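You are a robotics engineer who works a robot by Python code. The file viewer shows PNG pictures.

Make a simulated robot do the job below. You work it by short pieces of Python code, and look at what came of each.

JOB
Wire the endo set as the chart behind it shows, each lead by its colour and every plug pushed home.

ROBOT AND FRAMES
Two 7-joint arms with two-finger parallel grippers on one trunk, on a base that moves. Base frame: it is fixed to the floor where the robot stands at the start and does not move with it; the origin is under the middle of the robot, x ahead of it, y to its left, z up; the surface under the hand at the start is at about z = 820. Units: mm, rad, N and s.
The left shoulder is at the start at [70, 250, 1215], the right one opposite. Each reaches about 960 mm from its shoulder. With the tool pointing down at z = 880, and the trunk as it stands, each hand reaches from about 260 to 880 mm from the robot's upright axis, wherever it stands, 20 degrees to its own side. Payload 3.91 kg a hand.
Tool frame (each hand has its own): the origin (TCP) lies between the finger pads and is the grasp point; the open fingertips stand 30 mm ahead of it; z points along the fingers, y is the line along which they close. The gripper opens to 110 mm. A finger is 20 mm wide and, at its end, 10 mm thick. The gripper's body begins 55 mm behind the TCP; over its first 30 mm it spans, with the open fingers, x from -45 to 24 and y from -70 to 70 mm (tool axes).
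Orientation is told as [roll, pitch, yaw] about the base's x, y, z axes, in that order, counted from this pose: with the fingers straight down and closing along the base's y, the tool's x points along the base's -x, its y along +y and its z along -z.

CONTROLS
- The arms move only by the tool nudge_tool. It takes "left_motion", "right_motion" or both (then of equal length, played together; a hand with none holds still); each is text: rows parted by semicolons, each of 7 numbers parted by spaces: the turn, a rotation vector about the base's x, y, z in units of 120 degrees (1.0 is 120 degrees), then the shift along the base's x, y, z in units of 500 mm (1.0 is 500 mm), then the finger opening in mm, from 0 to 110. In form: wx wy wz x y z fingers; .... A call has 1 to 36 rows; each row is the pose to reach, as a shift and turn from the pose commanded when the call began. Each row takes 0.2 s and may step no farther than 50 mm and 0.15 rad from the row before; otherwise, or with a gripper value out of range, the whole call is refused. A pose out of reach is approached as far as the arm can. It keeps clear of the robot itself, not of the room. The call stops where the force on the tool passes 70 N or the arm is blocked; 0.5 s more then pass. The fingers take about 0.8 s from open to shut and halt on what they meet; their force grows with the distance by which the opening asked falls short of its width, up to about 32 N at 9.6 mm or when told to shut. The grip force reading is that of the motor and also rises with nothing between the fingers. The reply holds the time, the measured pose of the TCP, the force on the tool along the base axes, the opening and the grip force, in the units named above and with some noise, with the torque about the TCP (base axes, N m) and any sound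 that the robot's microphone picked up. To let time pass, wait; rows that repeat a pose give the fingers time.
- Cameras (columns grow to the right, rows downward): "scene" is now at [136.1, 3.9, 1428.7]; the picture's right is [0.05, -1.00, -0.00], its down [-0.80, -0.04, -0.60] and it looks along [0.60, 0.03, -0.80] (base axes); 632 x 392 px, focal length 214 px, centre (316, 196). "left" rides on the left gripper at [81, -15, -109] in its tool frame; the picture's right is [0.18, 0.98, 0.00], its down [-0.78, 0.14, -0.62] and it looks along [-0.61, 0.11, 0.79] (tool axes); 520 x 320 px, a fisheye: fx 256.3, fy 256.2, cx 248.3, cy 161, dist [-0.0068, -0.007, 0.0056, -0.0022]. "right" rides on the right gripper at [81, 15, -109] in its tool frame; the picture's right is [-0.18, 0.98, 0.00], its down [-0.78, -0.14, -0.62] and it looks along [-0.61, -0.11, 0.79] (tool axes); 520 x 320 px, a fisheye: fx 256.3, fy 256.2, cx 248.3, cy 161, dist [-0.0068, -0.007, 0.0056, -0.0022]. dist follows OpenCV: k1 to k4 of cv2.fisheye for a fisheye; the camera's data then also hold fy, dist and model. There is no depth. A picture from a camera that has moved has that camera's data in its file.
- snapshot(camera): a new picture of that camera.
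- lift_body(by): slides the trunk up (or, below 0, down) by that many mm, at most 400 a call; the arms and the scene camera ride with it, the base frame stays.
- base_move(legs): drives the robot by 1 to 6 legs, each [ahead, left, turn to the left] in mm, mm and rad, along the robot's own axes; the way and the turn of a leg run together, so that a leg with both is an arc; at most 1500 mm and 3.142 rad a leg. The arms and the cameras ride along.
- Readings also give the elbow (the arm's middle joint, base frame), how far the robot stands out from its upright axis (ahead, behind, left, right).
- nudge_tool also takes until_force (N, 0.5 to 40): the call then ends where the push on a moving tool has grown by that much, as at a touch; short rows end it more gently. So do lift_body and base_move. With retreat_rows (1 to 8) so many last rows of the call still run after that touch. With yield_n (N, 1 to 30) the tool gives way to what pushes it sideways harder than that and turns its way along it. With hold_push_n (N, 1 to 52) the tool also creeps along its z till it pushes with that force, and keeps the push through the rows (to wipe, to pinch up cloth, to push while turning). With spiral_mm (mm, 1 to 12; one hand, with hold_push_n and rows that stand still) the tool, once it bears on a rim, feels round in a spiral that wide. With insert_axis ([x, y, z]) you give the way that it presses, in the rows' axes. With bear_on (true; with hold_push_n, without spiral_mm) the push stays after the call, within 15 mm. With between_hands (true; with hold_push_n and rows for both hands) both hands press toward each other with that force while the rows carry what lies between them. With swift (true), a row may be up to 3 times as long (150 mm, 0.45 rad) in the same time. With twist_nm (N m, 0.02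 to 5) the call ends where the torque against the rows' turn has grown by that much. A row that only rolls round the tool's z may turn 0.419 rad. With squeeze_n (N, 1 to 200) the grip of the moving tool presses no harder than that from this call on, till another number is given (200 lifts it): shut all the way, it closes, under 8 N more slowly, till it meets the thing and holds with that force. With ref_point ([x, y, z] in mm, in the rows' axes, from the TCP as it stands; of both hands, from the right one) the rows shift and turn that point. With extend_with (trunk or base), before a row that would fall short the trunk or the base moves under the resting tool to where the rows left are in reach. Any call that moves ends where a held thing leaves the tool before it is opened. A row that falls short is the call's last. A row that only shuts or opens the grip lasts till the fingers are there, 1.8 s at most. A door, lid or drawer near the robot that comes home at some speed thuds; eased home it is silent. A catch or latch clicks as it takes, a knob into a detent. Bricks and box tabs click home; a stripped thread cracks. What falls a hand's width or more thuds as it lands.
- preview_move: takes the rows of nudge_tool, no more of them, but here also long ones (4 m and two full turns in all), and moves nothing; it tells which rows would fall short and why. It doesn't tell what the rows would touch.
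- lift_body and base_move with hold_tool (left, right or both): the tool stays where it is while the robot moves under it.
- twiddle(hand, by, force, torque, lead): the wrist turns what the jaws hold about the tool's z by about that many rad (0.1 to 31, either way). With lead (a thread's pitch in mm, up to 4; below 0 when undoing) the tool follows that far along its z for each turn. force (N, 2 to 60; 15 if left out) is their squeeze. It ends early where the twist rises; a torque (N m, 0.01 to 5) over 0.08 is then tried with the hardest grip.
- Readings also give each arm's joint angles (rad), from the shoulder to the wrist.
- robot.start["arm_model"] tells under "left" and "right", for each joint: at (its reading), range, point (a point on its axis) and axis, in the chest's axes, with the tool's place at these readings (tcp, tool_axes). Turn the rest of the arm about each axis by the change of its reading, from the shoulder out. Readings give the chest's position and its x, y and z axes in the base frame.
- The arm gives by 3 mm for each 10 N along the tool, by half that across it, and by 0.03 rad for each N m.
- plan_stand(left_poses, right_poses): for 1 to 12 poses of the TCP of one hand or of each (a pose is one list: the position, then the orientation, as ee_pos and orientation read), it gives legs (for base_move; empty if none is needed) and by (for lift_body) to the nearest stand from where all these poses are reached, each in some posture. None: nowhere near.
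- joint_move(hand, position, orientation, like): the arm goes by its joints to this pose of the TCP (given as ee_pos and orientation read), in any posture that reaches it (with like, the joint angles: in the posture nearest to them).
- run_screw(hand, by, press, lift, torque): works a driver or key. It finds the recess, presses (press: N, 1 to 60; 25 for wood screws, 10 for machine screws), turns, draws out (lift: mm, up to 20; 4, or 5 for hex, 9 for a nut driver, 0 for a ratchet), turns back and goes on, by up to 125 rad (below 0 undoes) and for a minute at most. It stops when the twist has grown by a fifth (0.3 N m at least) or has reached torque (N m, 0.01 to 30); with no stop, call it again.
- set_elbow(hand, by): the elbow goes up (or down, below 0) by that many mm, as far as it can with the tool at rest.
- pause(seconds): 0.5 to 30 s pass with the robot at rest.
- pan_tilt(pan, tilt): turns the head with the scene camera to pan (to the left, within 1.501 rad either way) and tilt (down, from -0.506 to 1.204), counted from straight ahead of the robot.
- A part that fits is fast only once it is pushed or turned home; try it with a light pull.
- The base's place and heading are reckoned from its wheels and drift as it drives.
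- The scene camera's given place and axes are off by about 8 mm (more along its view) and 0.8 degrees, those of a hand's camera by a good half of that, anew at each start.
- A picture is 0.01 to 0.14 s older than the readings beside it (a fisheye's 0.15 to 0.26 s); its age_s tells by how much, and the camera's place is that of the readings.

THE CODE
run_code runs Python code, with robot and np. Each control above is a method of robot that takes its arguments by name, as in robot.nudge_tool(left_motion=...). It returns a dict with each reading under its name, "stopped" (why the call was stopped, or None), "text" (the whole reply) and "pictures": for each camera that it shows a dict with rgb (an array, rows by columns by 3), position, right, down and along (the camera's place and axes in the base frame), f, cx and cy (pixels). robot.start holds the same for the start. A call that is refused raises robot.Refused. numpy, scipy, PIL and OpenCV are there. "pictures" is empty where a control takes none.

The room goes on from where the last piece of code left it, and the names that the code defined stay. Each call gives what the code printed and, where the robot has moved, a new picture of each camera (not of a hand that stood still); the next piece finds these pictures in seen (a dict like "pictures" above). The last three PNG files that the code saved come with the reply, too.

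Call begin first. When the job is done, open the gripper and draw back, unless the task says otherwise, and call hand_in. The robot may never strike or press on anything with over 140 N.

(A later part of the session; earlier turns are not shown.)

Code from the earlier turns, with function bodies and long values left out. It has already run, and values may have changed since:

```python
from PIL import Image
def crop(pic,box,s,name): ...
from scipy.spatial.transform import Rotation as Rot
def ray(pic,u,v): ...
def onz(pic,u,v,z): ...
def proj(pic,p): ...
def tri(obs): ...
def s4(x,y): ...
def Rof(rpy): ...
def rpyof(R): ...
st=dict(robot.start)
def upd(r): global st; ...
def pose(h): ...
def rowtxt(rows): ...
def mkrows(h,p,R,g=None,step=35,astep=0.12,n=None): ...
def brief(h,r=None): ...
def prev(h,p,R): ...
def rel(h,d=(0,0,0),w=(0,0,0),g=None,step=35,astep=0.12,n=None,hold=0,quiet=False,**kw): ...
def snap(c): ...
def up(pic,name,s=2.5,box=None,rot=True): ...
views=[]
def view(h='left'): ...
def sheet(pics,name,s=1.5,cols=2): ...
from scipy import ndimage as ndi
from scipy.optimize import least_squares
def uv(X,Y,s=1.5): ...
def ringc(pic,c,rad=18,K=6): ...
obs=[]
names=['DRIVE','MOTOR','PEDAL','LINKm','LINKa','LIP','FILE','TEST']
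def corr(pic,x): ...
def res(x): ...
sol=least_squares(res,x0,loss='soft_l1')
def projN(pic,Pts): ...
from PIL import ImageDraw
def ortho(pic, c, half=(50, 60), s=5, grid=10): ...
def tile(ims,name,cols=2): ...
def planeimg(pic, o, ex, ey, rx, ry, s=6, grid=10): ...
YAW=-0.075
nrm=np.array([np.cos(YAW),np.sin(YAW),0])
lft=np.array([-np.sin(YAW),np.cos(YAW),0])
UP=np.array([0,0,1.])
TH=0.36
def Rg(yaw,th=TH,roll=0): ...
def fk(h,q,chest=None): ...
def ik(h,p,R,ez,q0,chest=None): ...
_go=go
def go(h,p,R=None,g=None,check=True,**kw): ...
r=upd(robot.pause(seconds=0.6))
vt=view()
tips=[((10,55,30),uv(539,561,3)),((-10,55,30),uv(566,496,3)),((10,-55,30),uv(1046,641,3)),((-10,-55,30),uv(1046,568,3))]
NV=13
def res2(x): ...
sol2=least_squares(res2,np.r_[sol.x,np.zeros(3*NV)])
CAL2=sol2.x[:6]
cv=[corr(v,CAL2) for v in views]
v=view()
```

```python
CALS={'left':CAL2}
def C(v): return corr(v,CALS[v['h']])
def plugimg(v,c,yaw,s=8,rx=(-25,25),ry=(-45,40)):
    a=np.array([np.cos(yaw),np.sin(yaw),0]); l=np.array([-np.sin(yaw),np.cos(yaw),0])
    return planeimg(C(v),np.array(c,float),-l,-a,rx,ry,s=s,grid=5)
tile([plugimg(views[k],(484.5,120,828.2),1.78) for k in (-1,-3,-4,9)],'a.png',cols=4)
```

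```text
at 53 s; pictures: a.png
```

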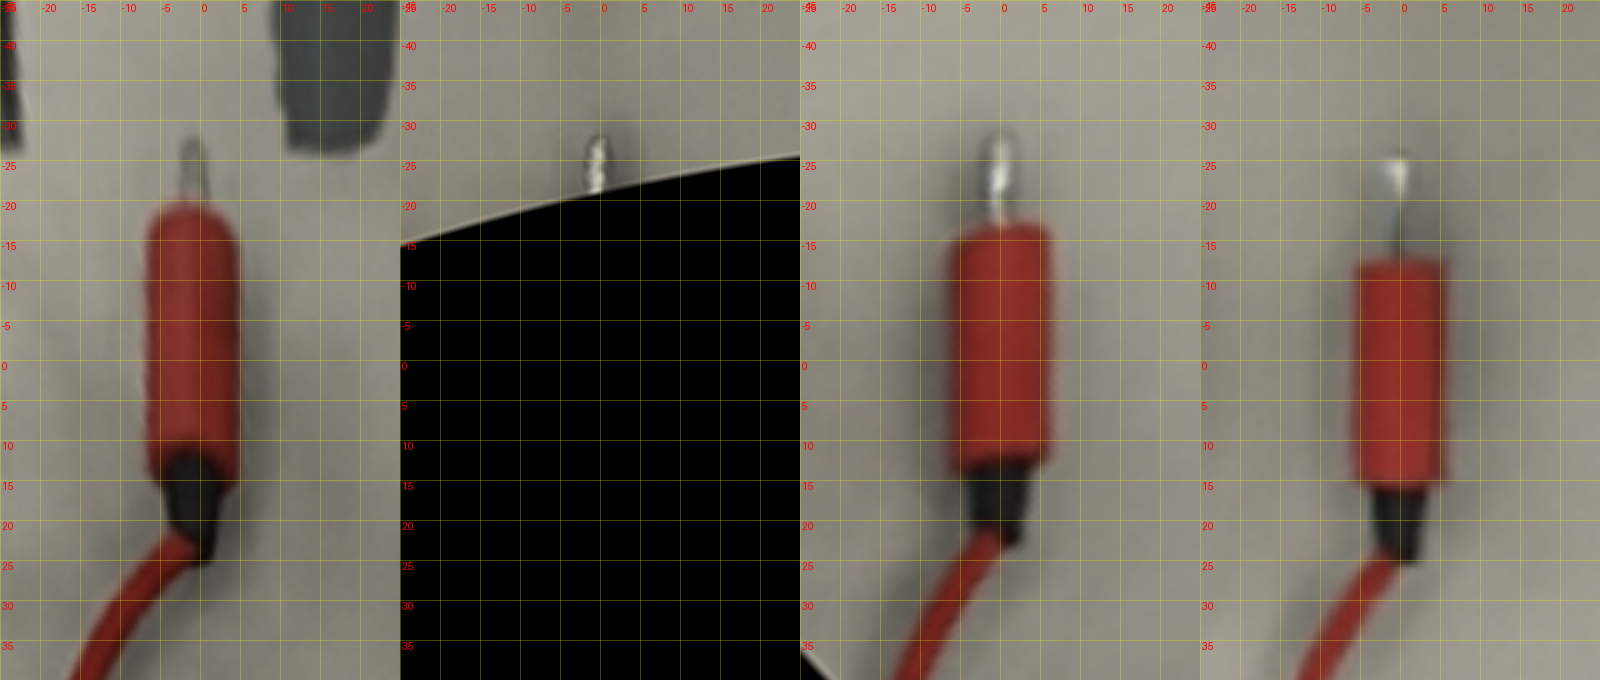

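```python
def avgpose(h,n=3):
    ps=[];rs=[]
    for i in range(n):
        upd(robot.pause(seconds=0.5)); p,R=pose(h); ps.append(p); rs.append(R)
    return np.mean(ps,0),Rot.from_matrix(np.array(rs)).mean().as_matrix()
def fine(h,p,R,it=2,tol=0.5):
    for i in range(it):
        p0,Rc=avgpose(h,2); d=np.array(p)-p0; w=Rot.from_matrix(R@Rc.T).as_rotvec()
        if np.linalg.norm(d)<tol and np.linalg.norm(w)<0.005: break
        rel(h,d,w,quiet=True,hold=1)
    brief(h)
def approach(h,c,yaw,back=1.5,th=TH,g=26,z=860):
    a=np.array([np.cos(yaw),np.sin(yaw),0]); p=np.array([c[0],c[1],0.])-a*(back+27*np.sin(th)); p[2]=z
    R=Rg(yaw,th); go(h,p+[0,0,12],R,g=g,quiet=True); go(h,p,R,quiet=True); fine(h,p,R)
    return p
approach('left',(484.3,120.3),1.78)
rel('left',(0,0,-11),n=11,until_force=2.5)
rel('left',(0,0,0.7))
v=view(); up(v,'b.png',s=6,box=(190,50,330,190))
```

```text
left t 57.9 pos [487.5 110.6 860.1] rpy [0.0, -0.358, 1.779] F [0.4, -0.3, -0.9] w 25.7 gf 0.0 stopped: None
left t 60.3 pos [486.3 110.2 851.4] rpy [0.0, -0.358, 1.779] F [1.1, -0.3, 0.6] w 25.7 gf 0.0 stopped: stopped in row 10 (left hand): the force on the tool changed by as much as was asked; the commanded pose now lies on the row's line, as far along as the tool got
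left t 60.8 pos [487.3 110.4 852.2] rpy [0.0, -0.358, 1.779] F [0.3, -0.8, 0.3] w 25.7 gf 0.2 stopped: None
at 61 s; pictures: scene, left, b.png
```

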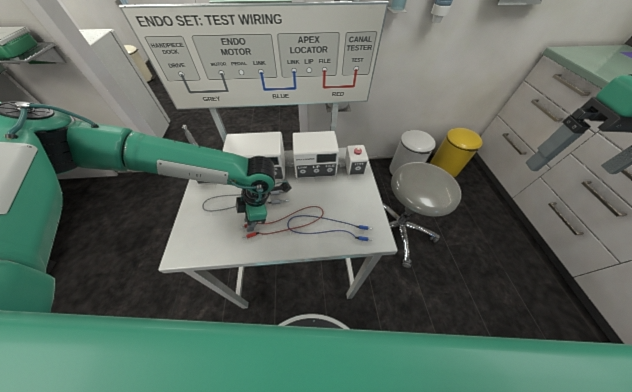

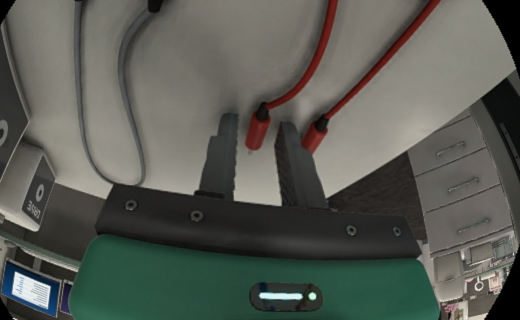

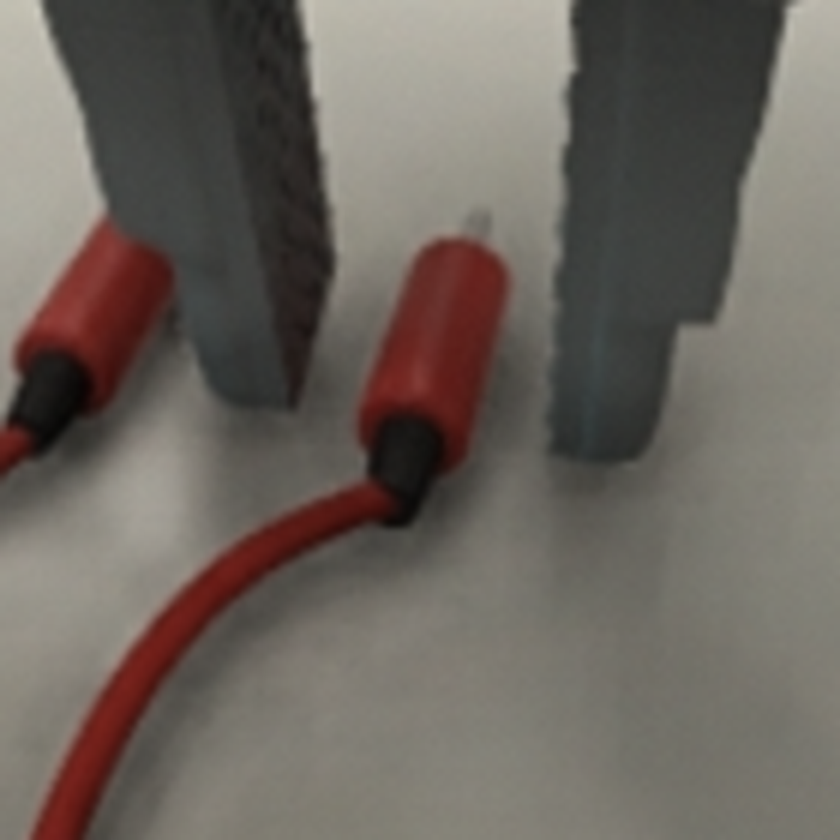

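```python
def close(h):
    for g in (20,15): rel(h,g=g,hold=1,quiet=True)
    rel(h,g=0,hold=4)
close('left'); v0=view()
rel('left',(0,0,40),step=10); v=view()
def zoom(v,box=(200,60,320,180),s=6):
    im=Image.fromarray(v['rgb']).crop(box); return im.resize((im.width*s,im.height*s),Image.BICUBIC).rotate(180)
tile([zoom(v0),zoom(v)],'a.png')
```

```text
left t 64.3 pos [487.2 109.4 853.2] rpy [0.003, -0.36, 1.78] F [-0.3, -1.1, 0.4] w 10.5 gf 31.8 stopped: None
left t 66.0 pos [486.8 109.4 890.5] rpy [0.003, -0.36, 1.78] F [0.3, -0.9, 0.1] w 10.5 gf 32.1 stopped: None
at 67 s; pictures: scene, left, a.png
```

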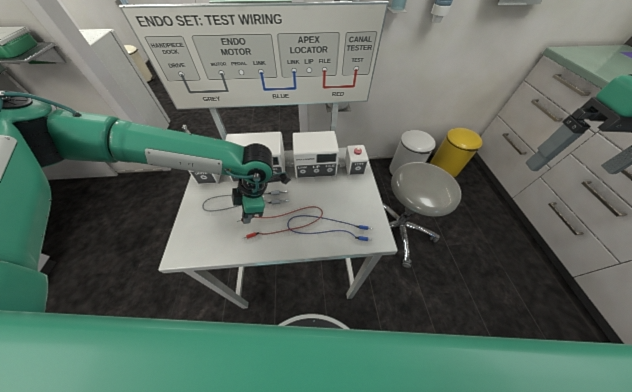

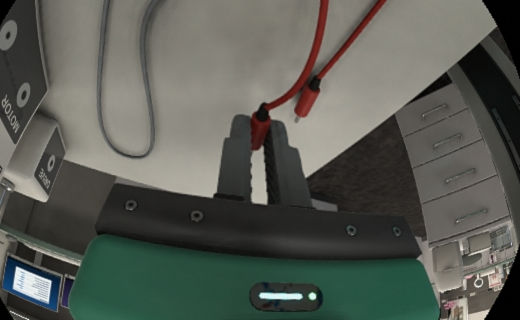

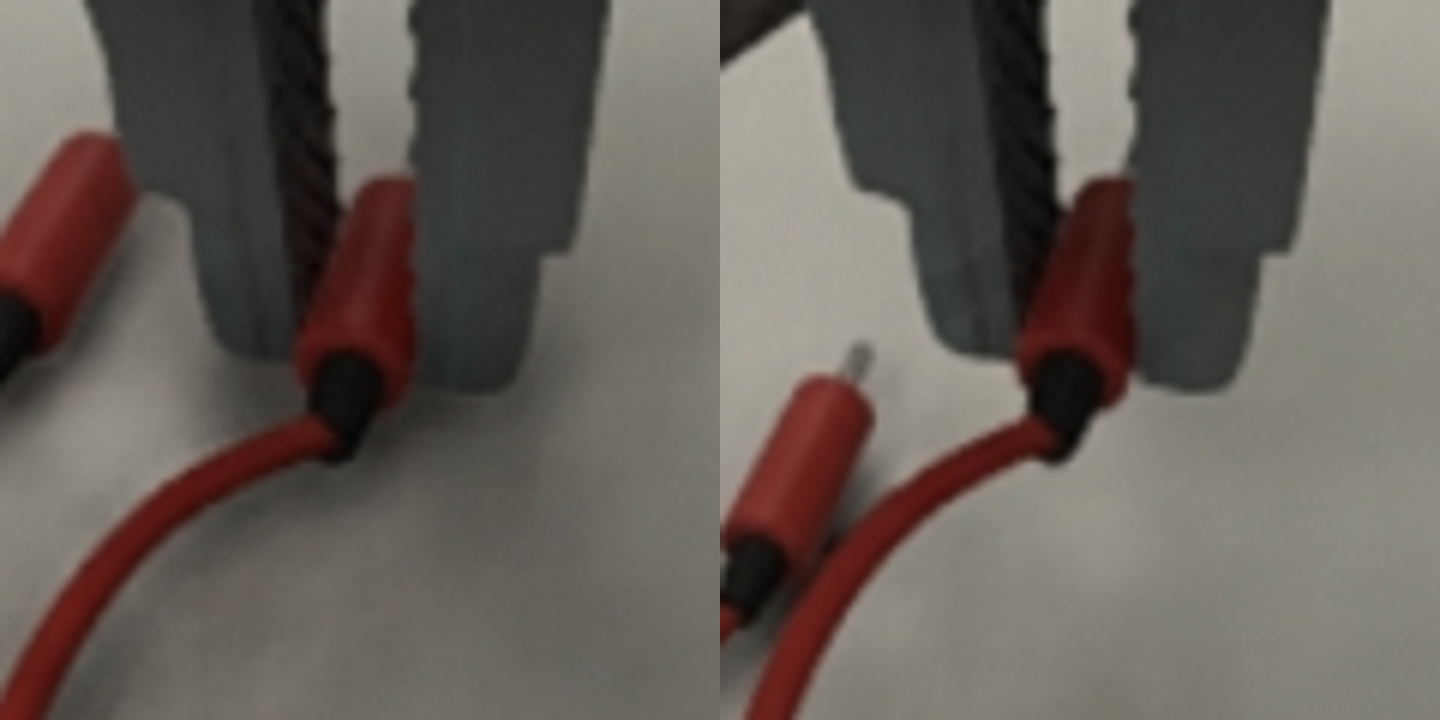

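```python
vgrip=v
go('left',[510,40,950],Rg(1.1),step=20,astep=0.08)
go('left',[540,-120,945],Rg(0.3),step=20,astep=0.08); va=view()
go('left',[555,-225,905],Rg(YAW),step=20,astep=0.08); vb=view()
print(st['left_elbow'],st['left_joint angles'])
up(vb,'a.png'); S=snap('scene'); crop(S,(150,120,420,290),4,'b.png')
```

```text
left t 68.9 pos [510.3  40.3 953. ] rpy [-0.007, -0.359, 1.1] F [-0.5, -0.6, -0.8] w 10.5 gf 32.1 stopped: None
left t 71.5 pos [ 539.4 -120.4  943.7] rpy [0.004, -0.359, 0.299] F [0.8, -0.3, 1.0] w 10.5 gf 31.7 stopped: None
left t 73.7 pos [ 557.1 -223.8  904.3] rpy [-0.002, -0.358, -0.073] F [-0.3, -0.8, 0.7] w 10.5 gf 31.7 stopped: None
[506.6, 128.1, 1209.6] [1.573, -0.003, -1.923, 1.484, -1.918, 1.251, -1.407]
at 74 s; pictures: scene, left, a.png, b.png
```

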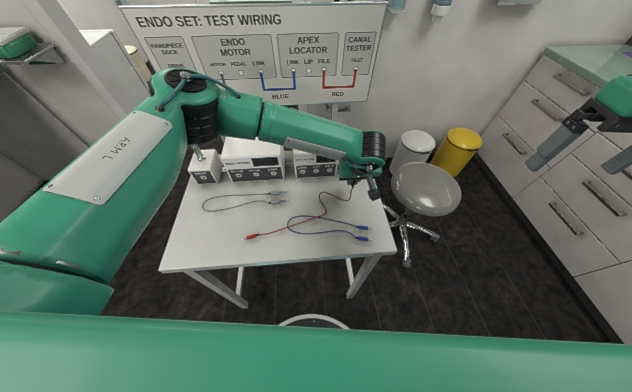

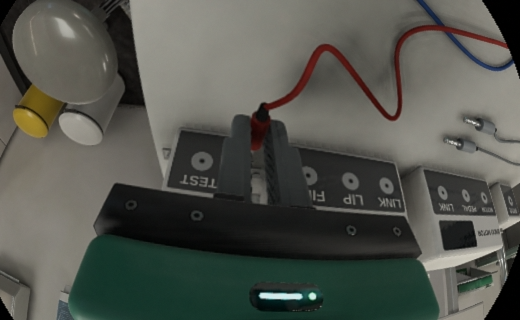

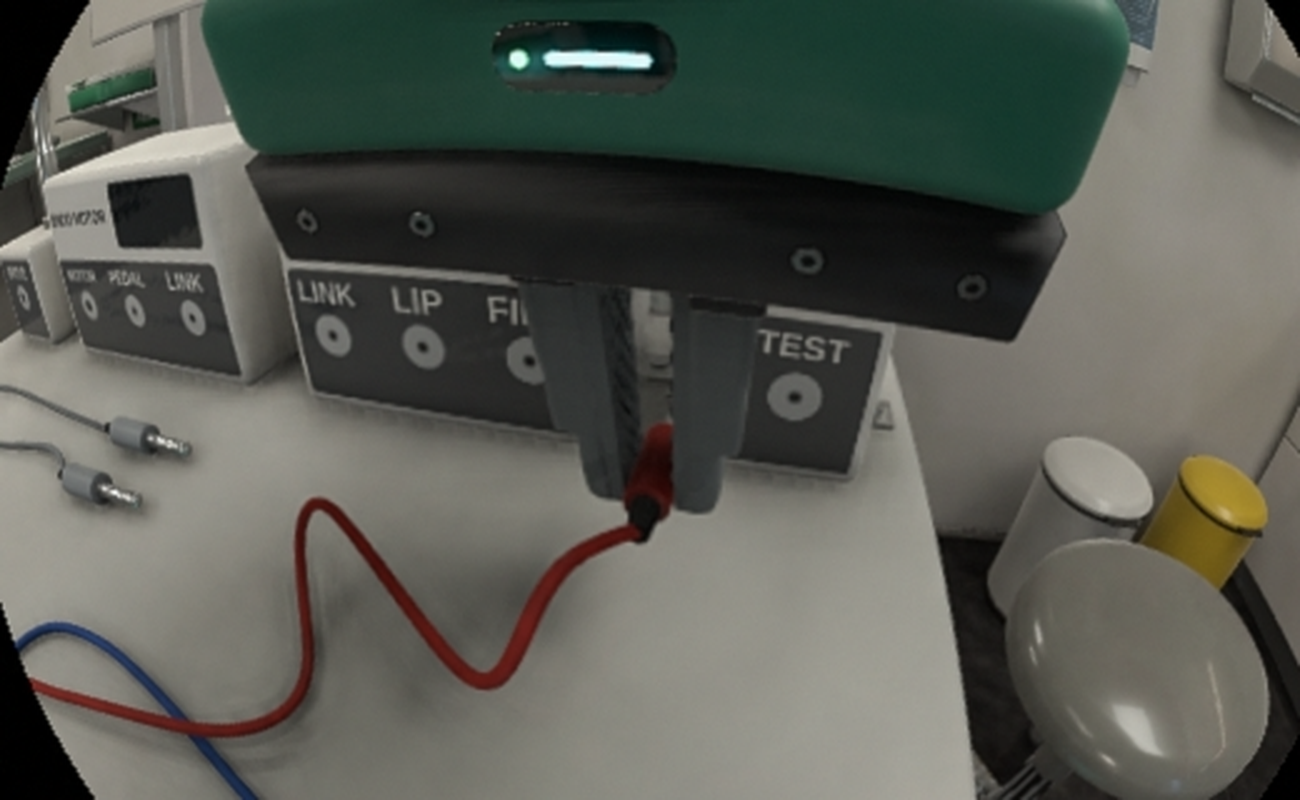

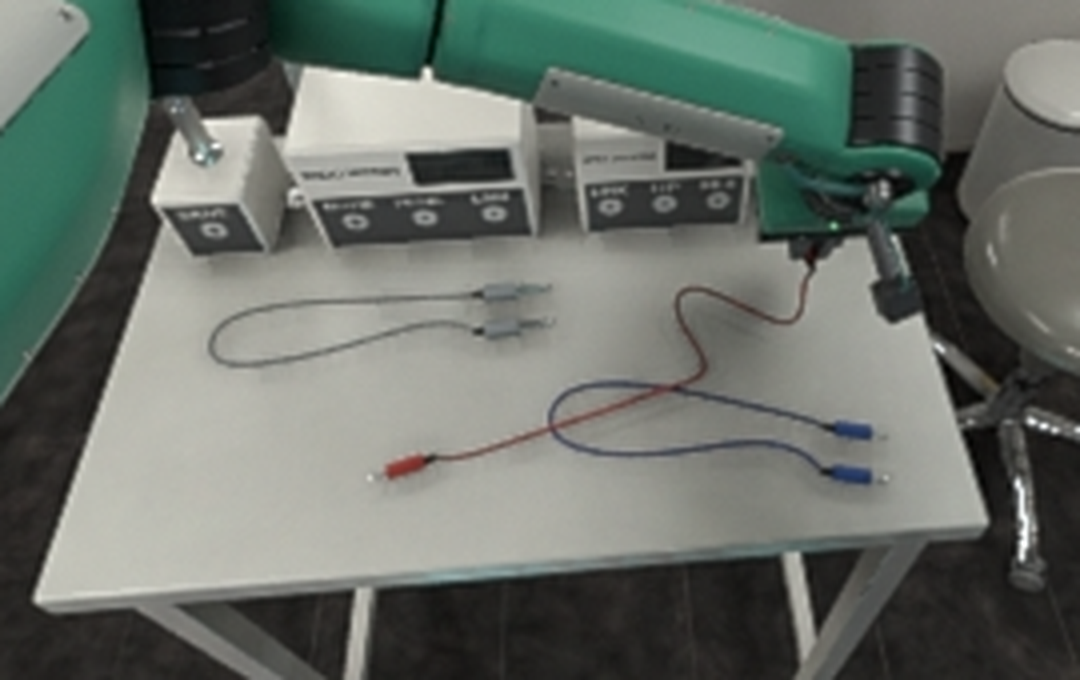

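```python
SK={n:sol2.x[6+3*k:9+3*k].copy() for k,n in enumerate(names)}
def detect(v,SKm,tol=6,maxd=330):
    out={}; c_=C(v)
    for n,p in SKm.items():
        if np.linalg.norm(p-c_['position'])>maxd: continue
        c=proj(c_,p)
        if not(20<c[0]<500 and 20<c[1]<300): continue
        c2=ringc(v,c)
        if c2 is None or np.linalg.norm(c2-c)>tol: continue
        # full ring? compare with the expected outline
        g=v['rgb'].astype(np.float32).mean(2)
        def samp(r):
            q=np.array([proj(c_,p+r*(np.cos(t)*lft+np.sin(t)*UP))+c2-c for t in np.linspace(0,2*np.pi,24,endpoint=False)])
            return ndi.map_coordinates(g,[q[:,1],q[:,0]],order=1)
        i_,o_=samp(7),samp(12.5)
        if (i_-o_).min()>0.5*np.median(i_-o_)>8: out[n]=c2
    return out
def relocate(vs,SKm):
    ob=[(v,n,c) for v in vs for n,c in detect(v,SKm).items()]
    cen=np.mean([SKm[n] for v,n,c in ob],0)
    def T(x,p): return Rot.from_euler('z',x[3]).apply(p-cen)+cen+x[:3]
    f=lambda x: np.r_[np.concatenate([proj(C(v),T(x,SKm[n]))-c for v,n,c in ob]),x[3]/0.01]
    s=least_squares(f,np.zeros(4)); print('shift',s.x[:3],'yaw %.4f'%s.x[3])
    for (v,n,c),r in zip(ob,s.fun[:-1].reshape(-1,2)): print([i for i,w in enumerate(vs) if w is v][0],n,r,end=' | ')
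    print()
    return {n:T(s.x,p) for n,p in SKm.items()},ob
vs=[va,vb]
for p in ([585,-225,890],[580,-300,890],[575,-240,886]):
    go('left',p,Rg(YAW)); vs.append(view())
SK2,ob=relocate(vs,SK)
print(SK2['TEST'],SK2['FILE'],tri([(C(v),*c) for v,n,c in ob if n=='TEST']))
sheet(vs[1:],'a.png')
```

```text
left t 74.9 pos [ 583.8 -225.4  890.8] rpy [0.001, -0.363, -0.072] F [-0.4, -0.2, -0.6] w 10.5 gf 31.9 stopped: None
left t 76.5 pos [ 579.2 -300.3  889.4] rpy [0.003, -0.363, -0.072] F [1.0, -0.3, -0.5] w 10.5 gf 32.2 stopped: None
left t 78.3 pos [ 574.9 -241.2  886.8] rpy [0.001, -0.356, -0.084] F [-0.4, 0.0, 0.0] w 10.5 gf 31.4 stopped: None
shift [-0.35  1.07  0.72] yaw 0.0050
0 LIP [ 0.12 -0.3 ] | 0 FILE [-0.23 -0.37] | 0 TEST [-0.36 -0.55] | 1 LINKa [0.27 0.22] | 1 LIP [0.25 0.22] | 1 TEST [ 0.43 -0.08] | 2 LINKa [0.41 0.12] | 2 LIP [0.33 0.1 ] | 2 FILE [0.05 0.07] | 2 TEST [ 0.24 -0.06] | 3 LINKa [-0.35  0.18] | 3 LIP [-0.42  0.25] | 3 FILE [-0.69  0.25] | 4 LINKa [-0.04 -0.01] | 4 LIP [-0.02 -0.01] | 4 FILE [-0.09 -0.13] | 
[ 639.9  -267.39  861.14] [ 647.05 -166.25  861.18] (array([ 643.24, -268.23,  859.17]), array([0.06, 0.11, 0.06]))
at 79 s; pictures: scene, left, a.png
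```

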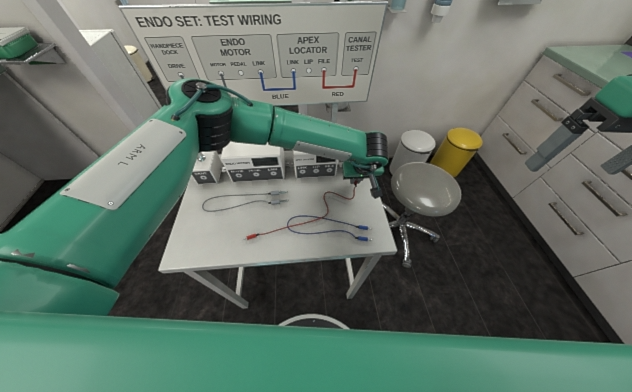

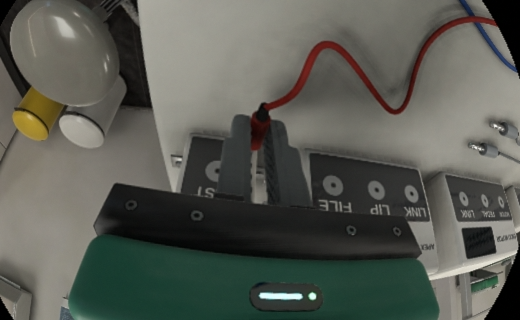

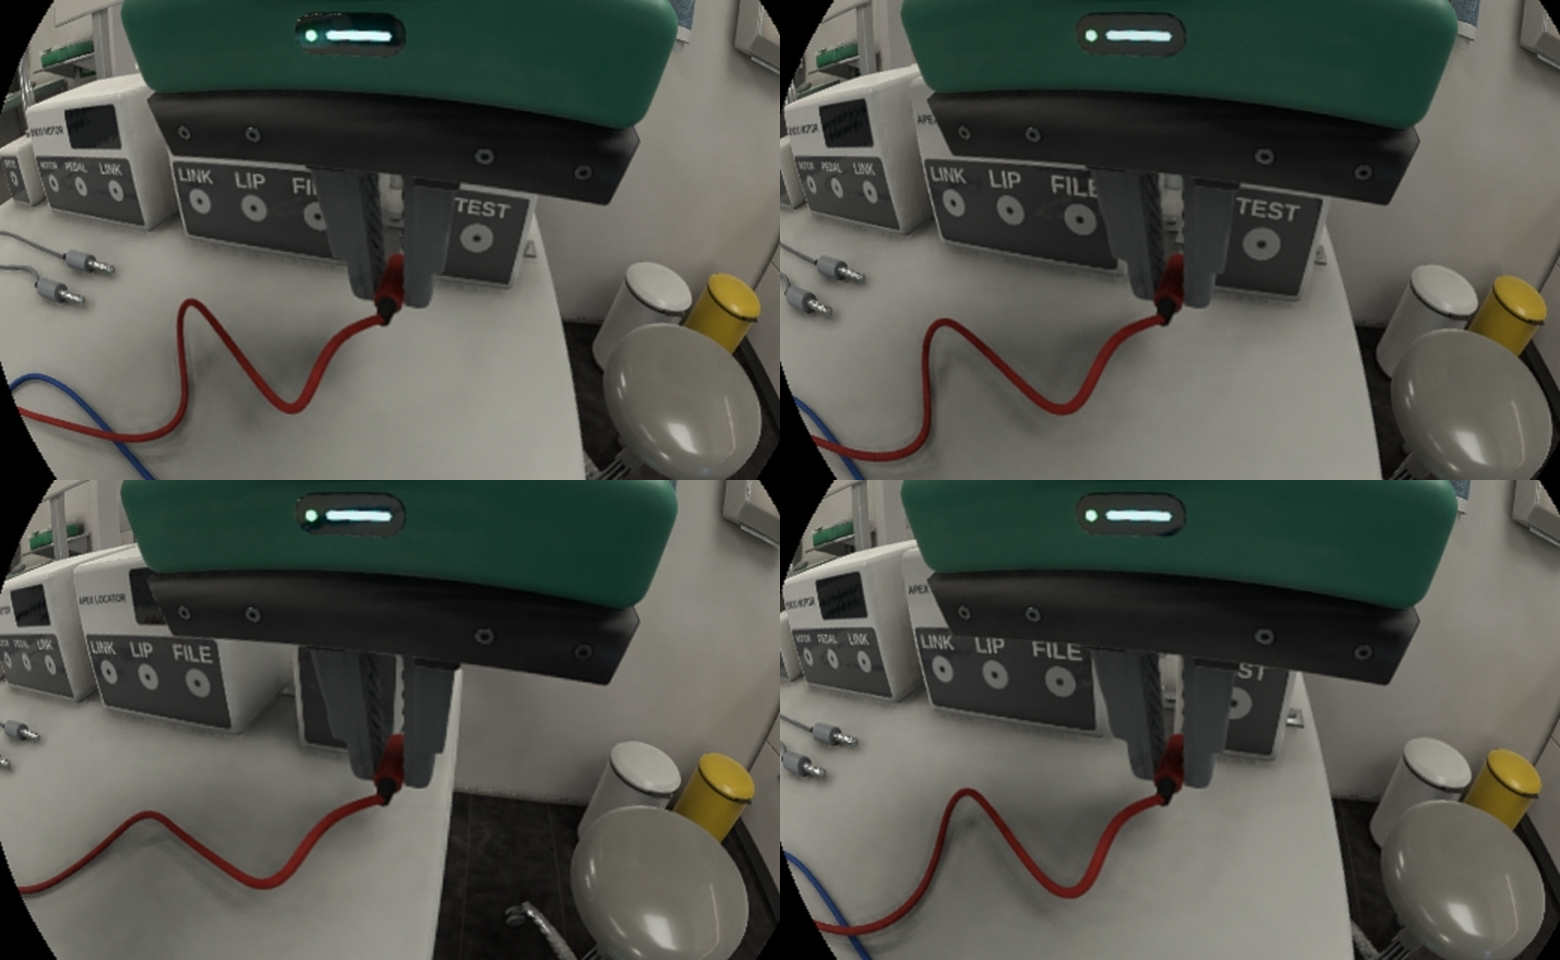

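```python
def plugpts(c,a,r=5.6,L=28,pin=14,boot=10):
    a=np.array(a,float);a/=np.linalg.norm(a); e1=np.cross(a,[0,1,0]); 
    if np.linalg.norm(e1)<.3: e1=np.cross(a,[0,0,1])
    e1/=np.linalg.norm(e1); e2=np.cross(a,e1); t=np.linspace(0,2*np.pi,40)[:,None]
    circ=lambda s,rr:c+a*s+rr*(np.cos(t)*e1+np.sin(t)*e2)
    return [circ(-L/2,r),circ(L/2,r),circ(-L/2,r*.66),circ(-L/2-boot,r*.42),np.array([c+a*L/2,c+a*(L/2+pin)])]
def overlay(v,curves,box=(230,85,290,165),s=12,marks=()):
    im=Image.fromarray(v['rgb']).crop(box); im=im.resize((im.width*s,im.height*s),Image.BICUBIC)
    im=im.point(lambda x:int(255*(x/255)**0.7)); d=ImageDraw.Draw(im); c_=C(v)
    for cu in curves:
        u,w=projN(c_,cu); d.line([((a+.5-box[0])*s,(b+.5-box[1])*s) for a,b in zip(u,w)],fill=(0,255,0),width=1)
    return im.rotate(180)
def toolplug(fwd,down,th=TH,tilt=0,y=0):
    a=np.array([-np.cos(th),0,np.sin(th)]);u=np.array([-np.sin(th),0,-np.cos(th)])
    return fwd*a-down*u+[0,y,0], a*np.cos(tilt)+u*np.sin(tilt)
def ovtool(v,ct,at,**kw):
    box=kw.pop('box',(230,85,290,165))
    return overlay(v,plugpts(v['tp']+v['tR']@ct,v['tR']@at,**kw),box=box)
ct,at=toolplug(11,24.3)
tile([ovtool(vgrip,ct,at),ovtool(vs[-1],ct,at)],'a.png')
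```

```text
at 79 s; pictures: a.png
```

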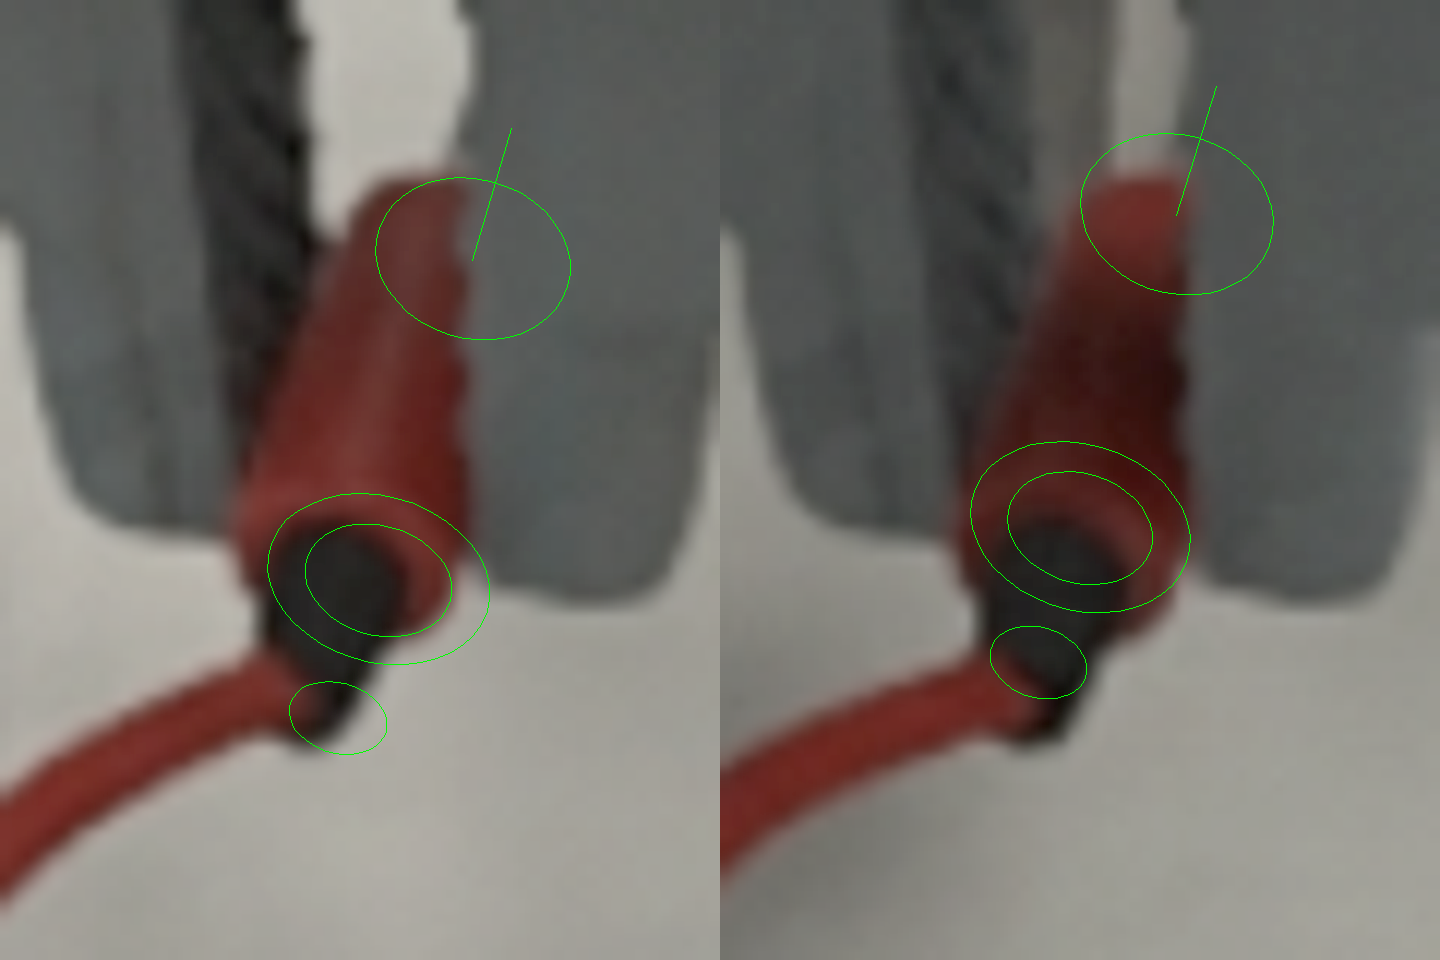

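```python
rel_=[]
for v in views:
    A=np.array([v['right'],v['down'],v['along']]).T
    rel_.append((v['tR'].T@(v['position']-v['tp']),Rot.from_matrix(v['tR'].T@A)))
mR=Rot.concatenate([r for p,r in rel_]).mean()
for (p,r),v in zip(rel_,views): print(p,(r*mR.inv()).as_rotvec()*1000,v['tp'])
print(np.mean([p for p,r in rel_],0))
for i in range(4):
    r=robot.snapshot(camera='left'); q=r['pictures']['left']; print(r['time_s'],r['left_ee_pos'],r['left_orientation'],q['position'],q['along']*1000,r['left_joint angles'])
```

```text
[  80.39  -16.61 -108.83] [-2.36 -0.63  1.44] [ 467.9  204.8 1049.7]
[  80.88  -14.62 -108.59] [0.31 0.01 0.77] [571.1 238.7 941.2]
[  82.1   -15.22 -109.28] [-0.42  0.82  1.05] [572.7  98.1 938. ]
[  81.66  -14.55 -109.86] [ 0.49  0.13 -0.03] [560.4 -49.9 941.4]
[  82.31  -12.63 -110.91] [-0.44 -9.89  2.6 ] [ 559.6 -202.3  939.1]
[  81.02  -14.55 -109.13] [ 1.88  2.21 -2.37] [ 586.3 -198.5  900.4]
[  80.5   -14.15 -109.58] [-0.49  0.93  2.87] [ 560.3 -139.9  929.5]
[  81.07  -14.33 -110.19] [-1.45  0.88 -1.46] [ 469.2 -150.8  939.2]
[  80.54  -15.64 -108.39] [-2.4  -0.44  0.6 ] [500.  -38.  942.1]
[  81.77  -15.85 -108.53] [-3.16  1.53 -0.63] [498.9 128.3 938.1]
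[  81.64  -15.69 -109.61] [-2.87  1.05 -2.74] [581.4 130.  911.4]
[  81.14  -13.68 -110.63] [-0.22  1.32  2.91] [589.9 199.9 909.4]
[  81.22  -13.81 -110.32] [-0.78  0.72 -0.69] [622.1 260.3 900.3]
[  79.88  -15.36 -108.52] [1.01 2.34 0.24] [529.9  47.7 909.4]
[  80.46  -13.12 -110.17] [-0.11 -1.08  1.88] [468.6 118.8 960. ]
[  78.95  -12.95 -109.32] [ 1.61 -0.19  0.91] [466.4 199.9 890. ]
[  79.44  -15.5  -108.53] [ 0.33 -0.39 -4.17] [463.8 200.2 851.4]
[  80.47  -12.87 -110.35] [-1.39  1.52  0.3 ] [485.5 119.1 880.7]
[  80.6   -13.81 -110.23] [ 1.36 -0.01 -1.2 ] [487.3 110.4 852.2]
[  78.79  -13.06 -109.3 ] [ 1.39 -1.66 -1.39] [487.2 109.4 853.2]
[  79.58  -13.18 -109.6 ] [ 1.87 -2.82 -0.07] [486.8 109.4 890.5]
[  80.42  -14.67 -109.06] [-0.59  1.42 -1.49] [ 539.4 -120.4  943.7]
[  81.45  -15.33 -109.88] [ 1.46 -0.19 -1.09] [ 557.1 -223.8  904.3]
[  79.68  -14.87 -108.8 ] [1.15 1.32 1.42] [ 583.8 -225.4  890.8]
[  82.42  -13.74 -109.43] [ 2.62 -0.72  2.25] [ 579.2 -300.3  889.4]
[  81.68  -14.88 -109.87] [ 1.22  1.81 -1.92] [ 574.9 -241.2  886.8]
[  80.77  -14.41 -109.5 ]
Traceback (most recent call last):
  File "code21", line 10, in <module>
    r=robot.snapshot(camera='left'); q=r['pictures']['left']; print(r['time_s'],r['left_ee_pos'],r['left_orientation'],q['position'],q['along']*1000,r['left_joint angles'])
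                                                                    ~^^^^^^^^^^
KeyError: 'time_s'
at 79 s; pictures: none, as the robot has not moved
```

```python
mP=np.mean([p for p,r in rel_],0)
def viaT(v):
    q=dict(v); A=v['tR']@mR.as_matrix(); q['right'],q['down'],q['along']=A.T; q['position']=v['tp']+v['tR']@mP; return q
for nm,fn in (('cam',lambda v:v),('tcp',viaT)):
    vv=[fn(v) for v in views[:13]]
    def rs(x):
        cv=[corr(v,x) for v in vv]
        return np.r_[np.concatenate([(proj(cv[i],x[6+3*names.index(n):9+3*names.index(n)])-c)/0.4 for i,n,c in obs]),x[:3]/.008,x[3:6]/4]
    s=least_squares(rs,sol.x,loss='soft_l1'); print(nm,np.sqrt(np.mean(s.fun[:-6]**2))*.4,np.median(np.abs(s.fun[:-6]))*.4,s.x[:6])
for i in range(5):
    r=robot.pause(seconds=0.5); q=robot.snapshot(camera='left'); 
    if i==0: print(q.keys(),q['text'])
    q=q['pictures']['left']; print(r['left_ee_pos'],r['left_orientation'],q['position'],q['along']*1000,r['left_joint angles'])
```

```text
cam 0.4912365785312619 0.2436111830095058 [ 0.   -0.01  0.   -3.34  1.32 -5.32]
tcp 0.5148635217528599 0.28102462771823866 [ 0.   -0.    0.01 -4.85 -0.67 -5.66]
dict_keys(['stopped', 'text', 'taken', 'pictures']) taken
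[575.1, -241.0, 886.5] [0.001, -0.354, -0.082] [ 459.3 -246.3  961.3] [ 847.4   39.1 -529.5] [1.534, -0.049, -1.932, 1.365, -1.915, 1.218, -1.475]
[575.1, -241.0, 886.6] [0.001, -0.354, -0.082] [ 459.3 -246.3  961.3] [ 847.4   39.1 -529.5] [1.534, -0.049, -1.932, 1.365, -1.915, 1.218, -1.475]
[575.1, -241.0, 886.6] [0.001, -0.354, -0.082] [ 459.3 -246.3  961.3] [ 847.4   39.1 -529.5] [1.534, -0.049, -1.932, 1.365, -1.915, 1.218, -1.475]
[575.1, -241.0, 886.6] [0.001, -0.354, -0.082] [ 459.3 -246.4  961.3] [ 847.4   39.1 -529.5] [1.534, -0.049, -1.932, 1.365, -1.915, 1.218, -1.475]
[575.1, -241.0, 886.6] [0.001, -0.354, -0.082] [ 459.3 -246.3  961.3] [ 847.4   39.1 -529.5] [1.534, -0.049, -1.932, 1.365, -1.915, 1.218, -1.475]
at 82 s; pictures: scene
```

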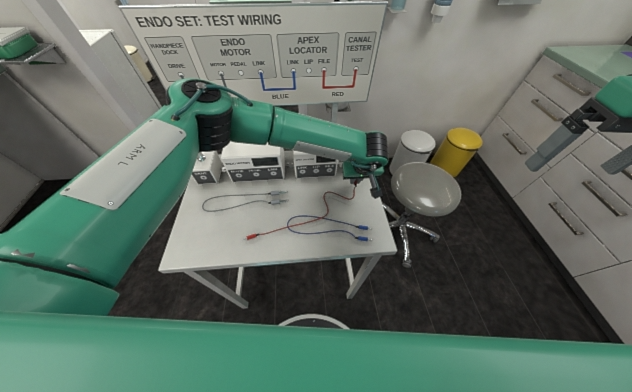

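```python
def view(h='left'):
    upd(robot.pause(seconds=0.6))
    pic=dict(snap(h)); p,R=pose(h); pic['tp']=p; pic['tR']=R; pic['h']=h; views.append(pic); return pic
v=view(); A=np.array([v['right'],v['down'],v['along']]).T
MP=v['tR'].T@(v['position']-v['tp']); MR=v['tR'].T@A; print(MP,MR.T)
for w in views[:-1]:
    A=np.array([w['right'],w['down'],w['along']]).T
    w['tR']=Rot.from_matrix(A@MR.T).as_matrix(); w['tp']=w['position']-w['tR']@MP
print(v0['tp'],rpyof(v0['tR']))
sol2=least_squares(res2,sol2.x); print(np.degrees(sol2.x[:3]),sol2.x[3:6],sol2.fun[2*len(obs):2*len(obs)+8])
ct,at=toolplug(11,24.3)
tile([ovtool(vgrip,ct,at),ovtool(v,ct,at)],'a.png')
```

```text
[  81.95  -14.66 -109.94] [[ 0.18  0.98  0.  ]
 [-0.78  0.14 -0.62]
 [-0.61  0.11  0.79]]
[484.79 112.24 853.9 ] [ 0.   -0.36  1.78]
[ 0.22 -0.21  0.23] [-4.24  0.07 -3.78] [-1.49 -1.16 -2.29  0.57  1.92 -0.93  1.4   1.42]
at 82 s; pictures: scene, a.png
```

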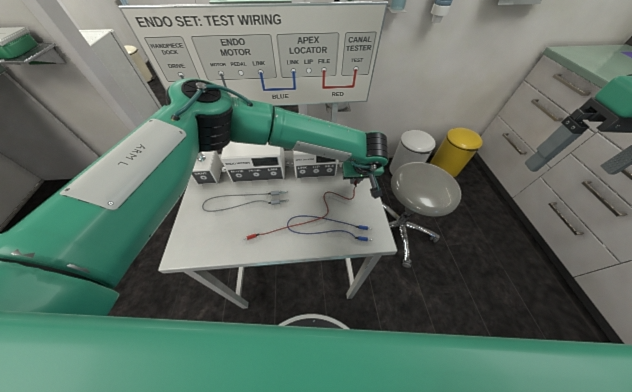

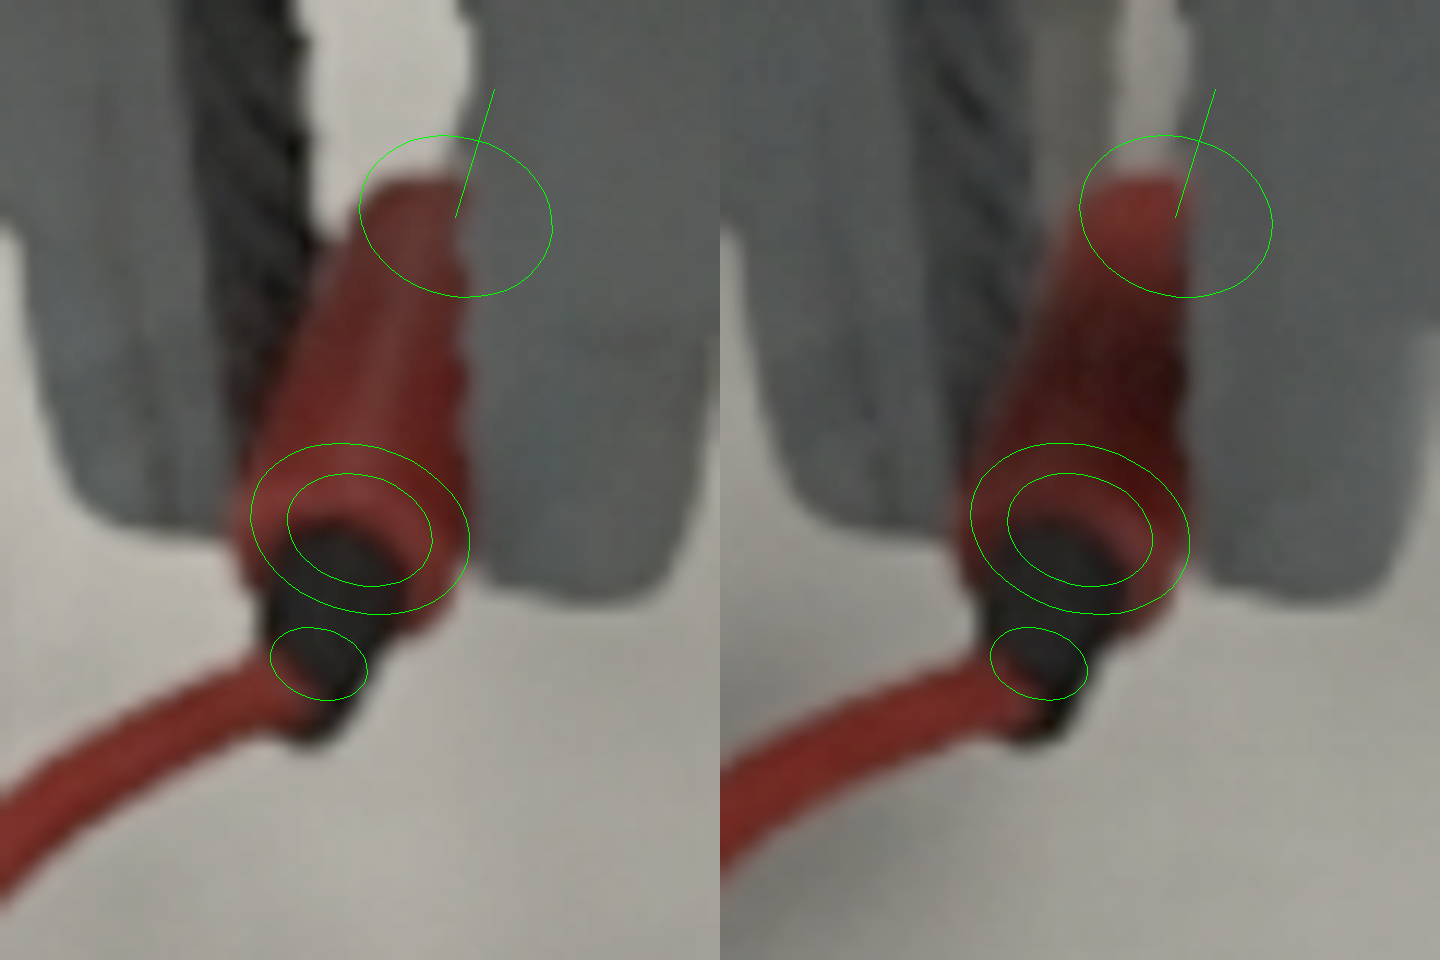

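```python
MPs={'left':np.array([81.,-15,-109])}; MRs={'left':MR}
def settool(w):
    A=np.array([w['right'],w['down'],w['along']]).T
    w['tR']=Rot.from_matrix(A@MRs[w['h']].T).as_matrix(); w['tp']=w['position']-w['tR']@MPs[w['h']]
for w in views: settool(w)
def view(h='left'):
    upd(robot.pause(seconds=0.6))
    pic=dict(snap(h)); pic['h']=h; pic['rp'],pic['rR']=pose(h); settool(pic); views.append(pic); return pic
def tilepx(X,Y,box=(230,85,290,165),s=12): return np.array([box[2]-X/s-.5,box[3]-Y/s-.5])
rear=onz(C(v0),*tilepx(343,572),828.2); print(rear,v0['tp'])
yaw0=rpyof(v0['tR'])[2]; a0=np.array([np.cos(yaw0),np.sin(yaw0),0])
ct=v0['tR'].T@(rear+14*a0-v0['tp']); at=v0['tR'].T@a0; print(ct,at)
def align(h,tipt,at,target,axis=None,it=3,tol=0.35):
    # bring the tool point tipt to target, with the tool direction at along axis, closing line level
    axis=nrm if axis is None else axis
    y=np.array([0,1.,0]); y=y-at*(y@at); y/=np.linalg.norm(y); l=np.cross(UP,axis); l/=np.linalg.norm(l)
    Rt=np.array([axis,l,np.cross(axis,l)]).T@np.array([at,y,np.cross(at,y)])
    for i in range(it+1):
        v=view(h); d=target-Rt@tipt-v['tp']; w=Rot.from_matrix(Rt@v['tR'].T).as_rotvec()
        e=v['tp']+v['tR']@tipt-target
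        if i==it or (np.linalg.norm(e)<tol and np.linalg.norm(w)<0.01): break
        if np.linalg.norm(w)<0.006: w=w*0; d=-e
        rel(h,d,w,step=15,hold=1,quiet=True)
    print('tip error',e,'turn',w,'after',i); brief(h); return v
YAW=-0.072; nrm=np.array([np.cos(YAW),np.sin(YAW),0]); lft=np.array([-np.sin(YAW),np.cos(YAW),0])
tipt=ct+28*at
v=align('left',tipt,at,SK2['TEST']-22*nrm); va=v
v=align('left',tipt,at,SK2['TEST']-6*nrm)
def ringpts(p): 
    t=np.linspace(0,2*np.pi,40)[:,None]; return [p+r*(np.cos(t)*lft+np.sin(t)*UP) for r in (2,10)]
def ov2(v,ct,at,n,box=(230,95,290,185),**kw): return overlay(v,plugpts(v['tp']+v['tR']@ct,v['tR']@at,**kw)+ringpts(SK2[n]),box=box)
tile([ov2(va,ct,at,'TEST'),ov2(v,ct,at,'TEST')],'a.png')
```

```text
[485.24 107.56 828.2 ] [484.71 110.98 854.45]
[-0.58  0.11 28.28] [-0.94 -0.    0.35]
tip error [-0.34  0.6   0.91] turn [-0.  0.  0.] after 3
left t 86.7 pos [ 579.7 -262.5  887.6] rpy [0.0, -0.364, -0.077] F [0.1, -0.8, -0.3] w 10.5 gf 31.6 stopped: None
tip error [ 0.65 -2.35  0.34] turn [-0.  0.  0.] after 3
left t 91.1 pos [ 594.4 -267.1  885.8] rpy [0.0, -0.364, -0.077] F [0.5, 0.7, 0.0] w 10.5 gf 31.9 stopped: None
at 91 s; pictures: scene, left, a.png
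```

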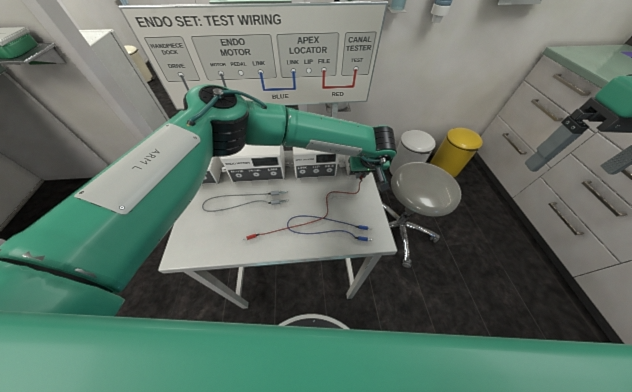

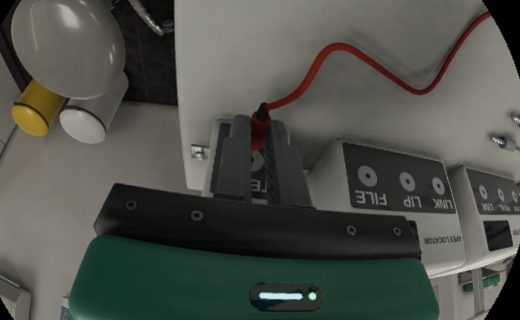

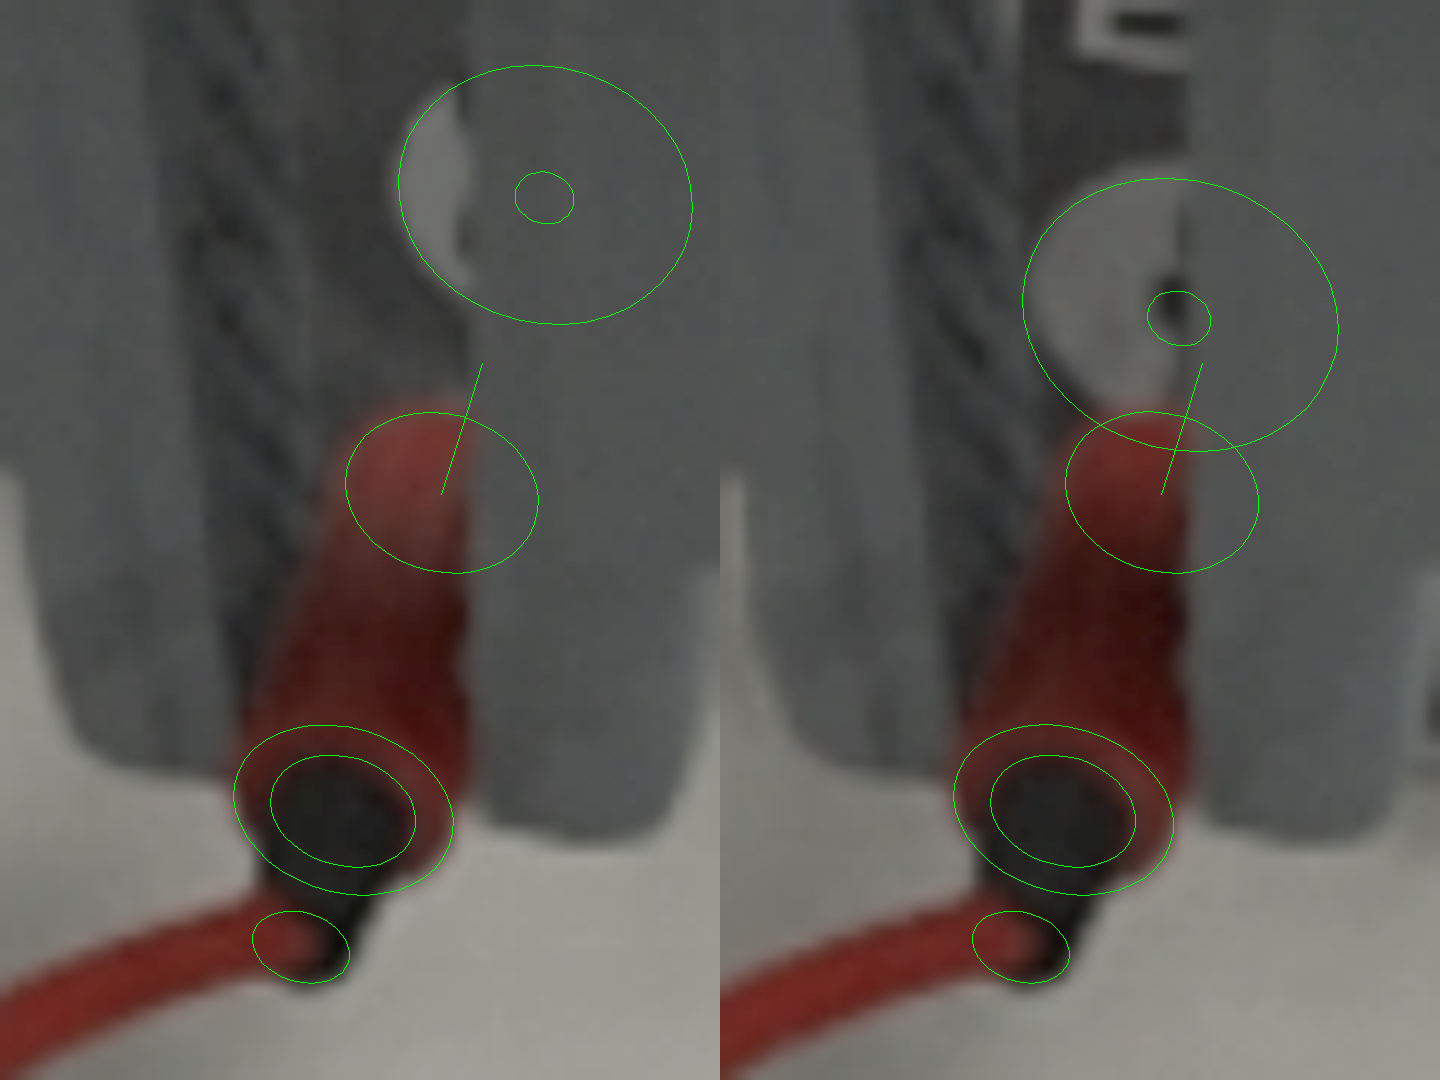

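```python
def tiperr(v,tipt,n): 
    e=v['tp']+v['tR']@tipt-SK2[n]; return np.array([e@nrm,e@lft,e[2]])
def trim(h,tipt,n,off=(0,0),it=8,tol=0.45,gain=0.5):
    for i in range(it+1):
        v=view(h); e=tiperr(v,tipt,n)-np.r_[0,off]; print(e,end=' ')
        if np.abs(e[1:]).max()<tol or i==it: break
        rel(h,-gain*(e[1]*lft+e[2]*UP),hold=1,quiet=True)
    print(); return v
v=trim('left',tipt,'TEST',off=(0,0.3))
for i in range(3):
    r=rel('left',3*nrm,n=4,until_force=4); v=view(); print(tiperr(v,tipt,'TEST'),st['left_contact_force'])
    if r['stopped']: break
tile([ov2(v,ct,at,'TEST')],'a.png',cols=1)
```

```text
[-5.08 -2.17  0.15] [-4.86 -0.99 -1.09] [-4.19  0.51 -1.81] [-5.82  0.32 -0.83] [-6.25  0.06 -0.26] 
left t 97.3 pos [ 596.6 -265.9  887.6] rpy [0.0, -0.364, -0.076] F [0.4, 0.4, -0.4] w 10.5 gf 32.2 stopped: None
[-3.79  0.57 -1.19] [-0.1, 0.8, -0.2]
left t 99.1 pos [ 601.8 -266.5  887. ] rpy [0.0, -0.364, -0.076] F [0.8, -0.4, 0.0] w 10.5 gf 31.9 stopped: None
[-0.46 -0.94  0.85] [-0.2, -0.6, 0.4]
left t 100.8 pos [ 603.8 -266.5  888.1] rpy [0.0, -0.361, -0.075] F [-0.7, 0.8, -0.4] w 10.5 gf 32.5 stopped: None
[ 2.61 -0.68 -0.08] [-0.9, 0.1, -0.5]
at 101 s; pictures: scene, left, a.png
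```

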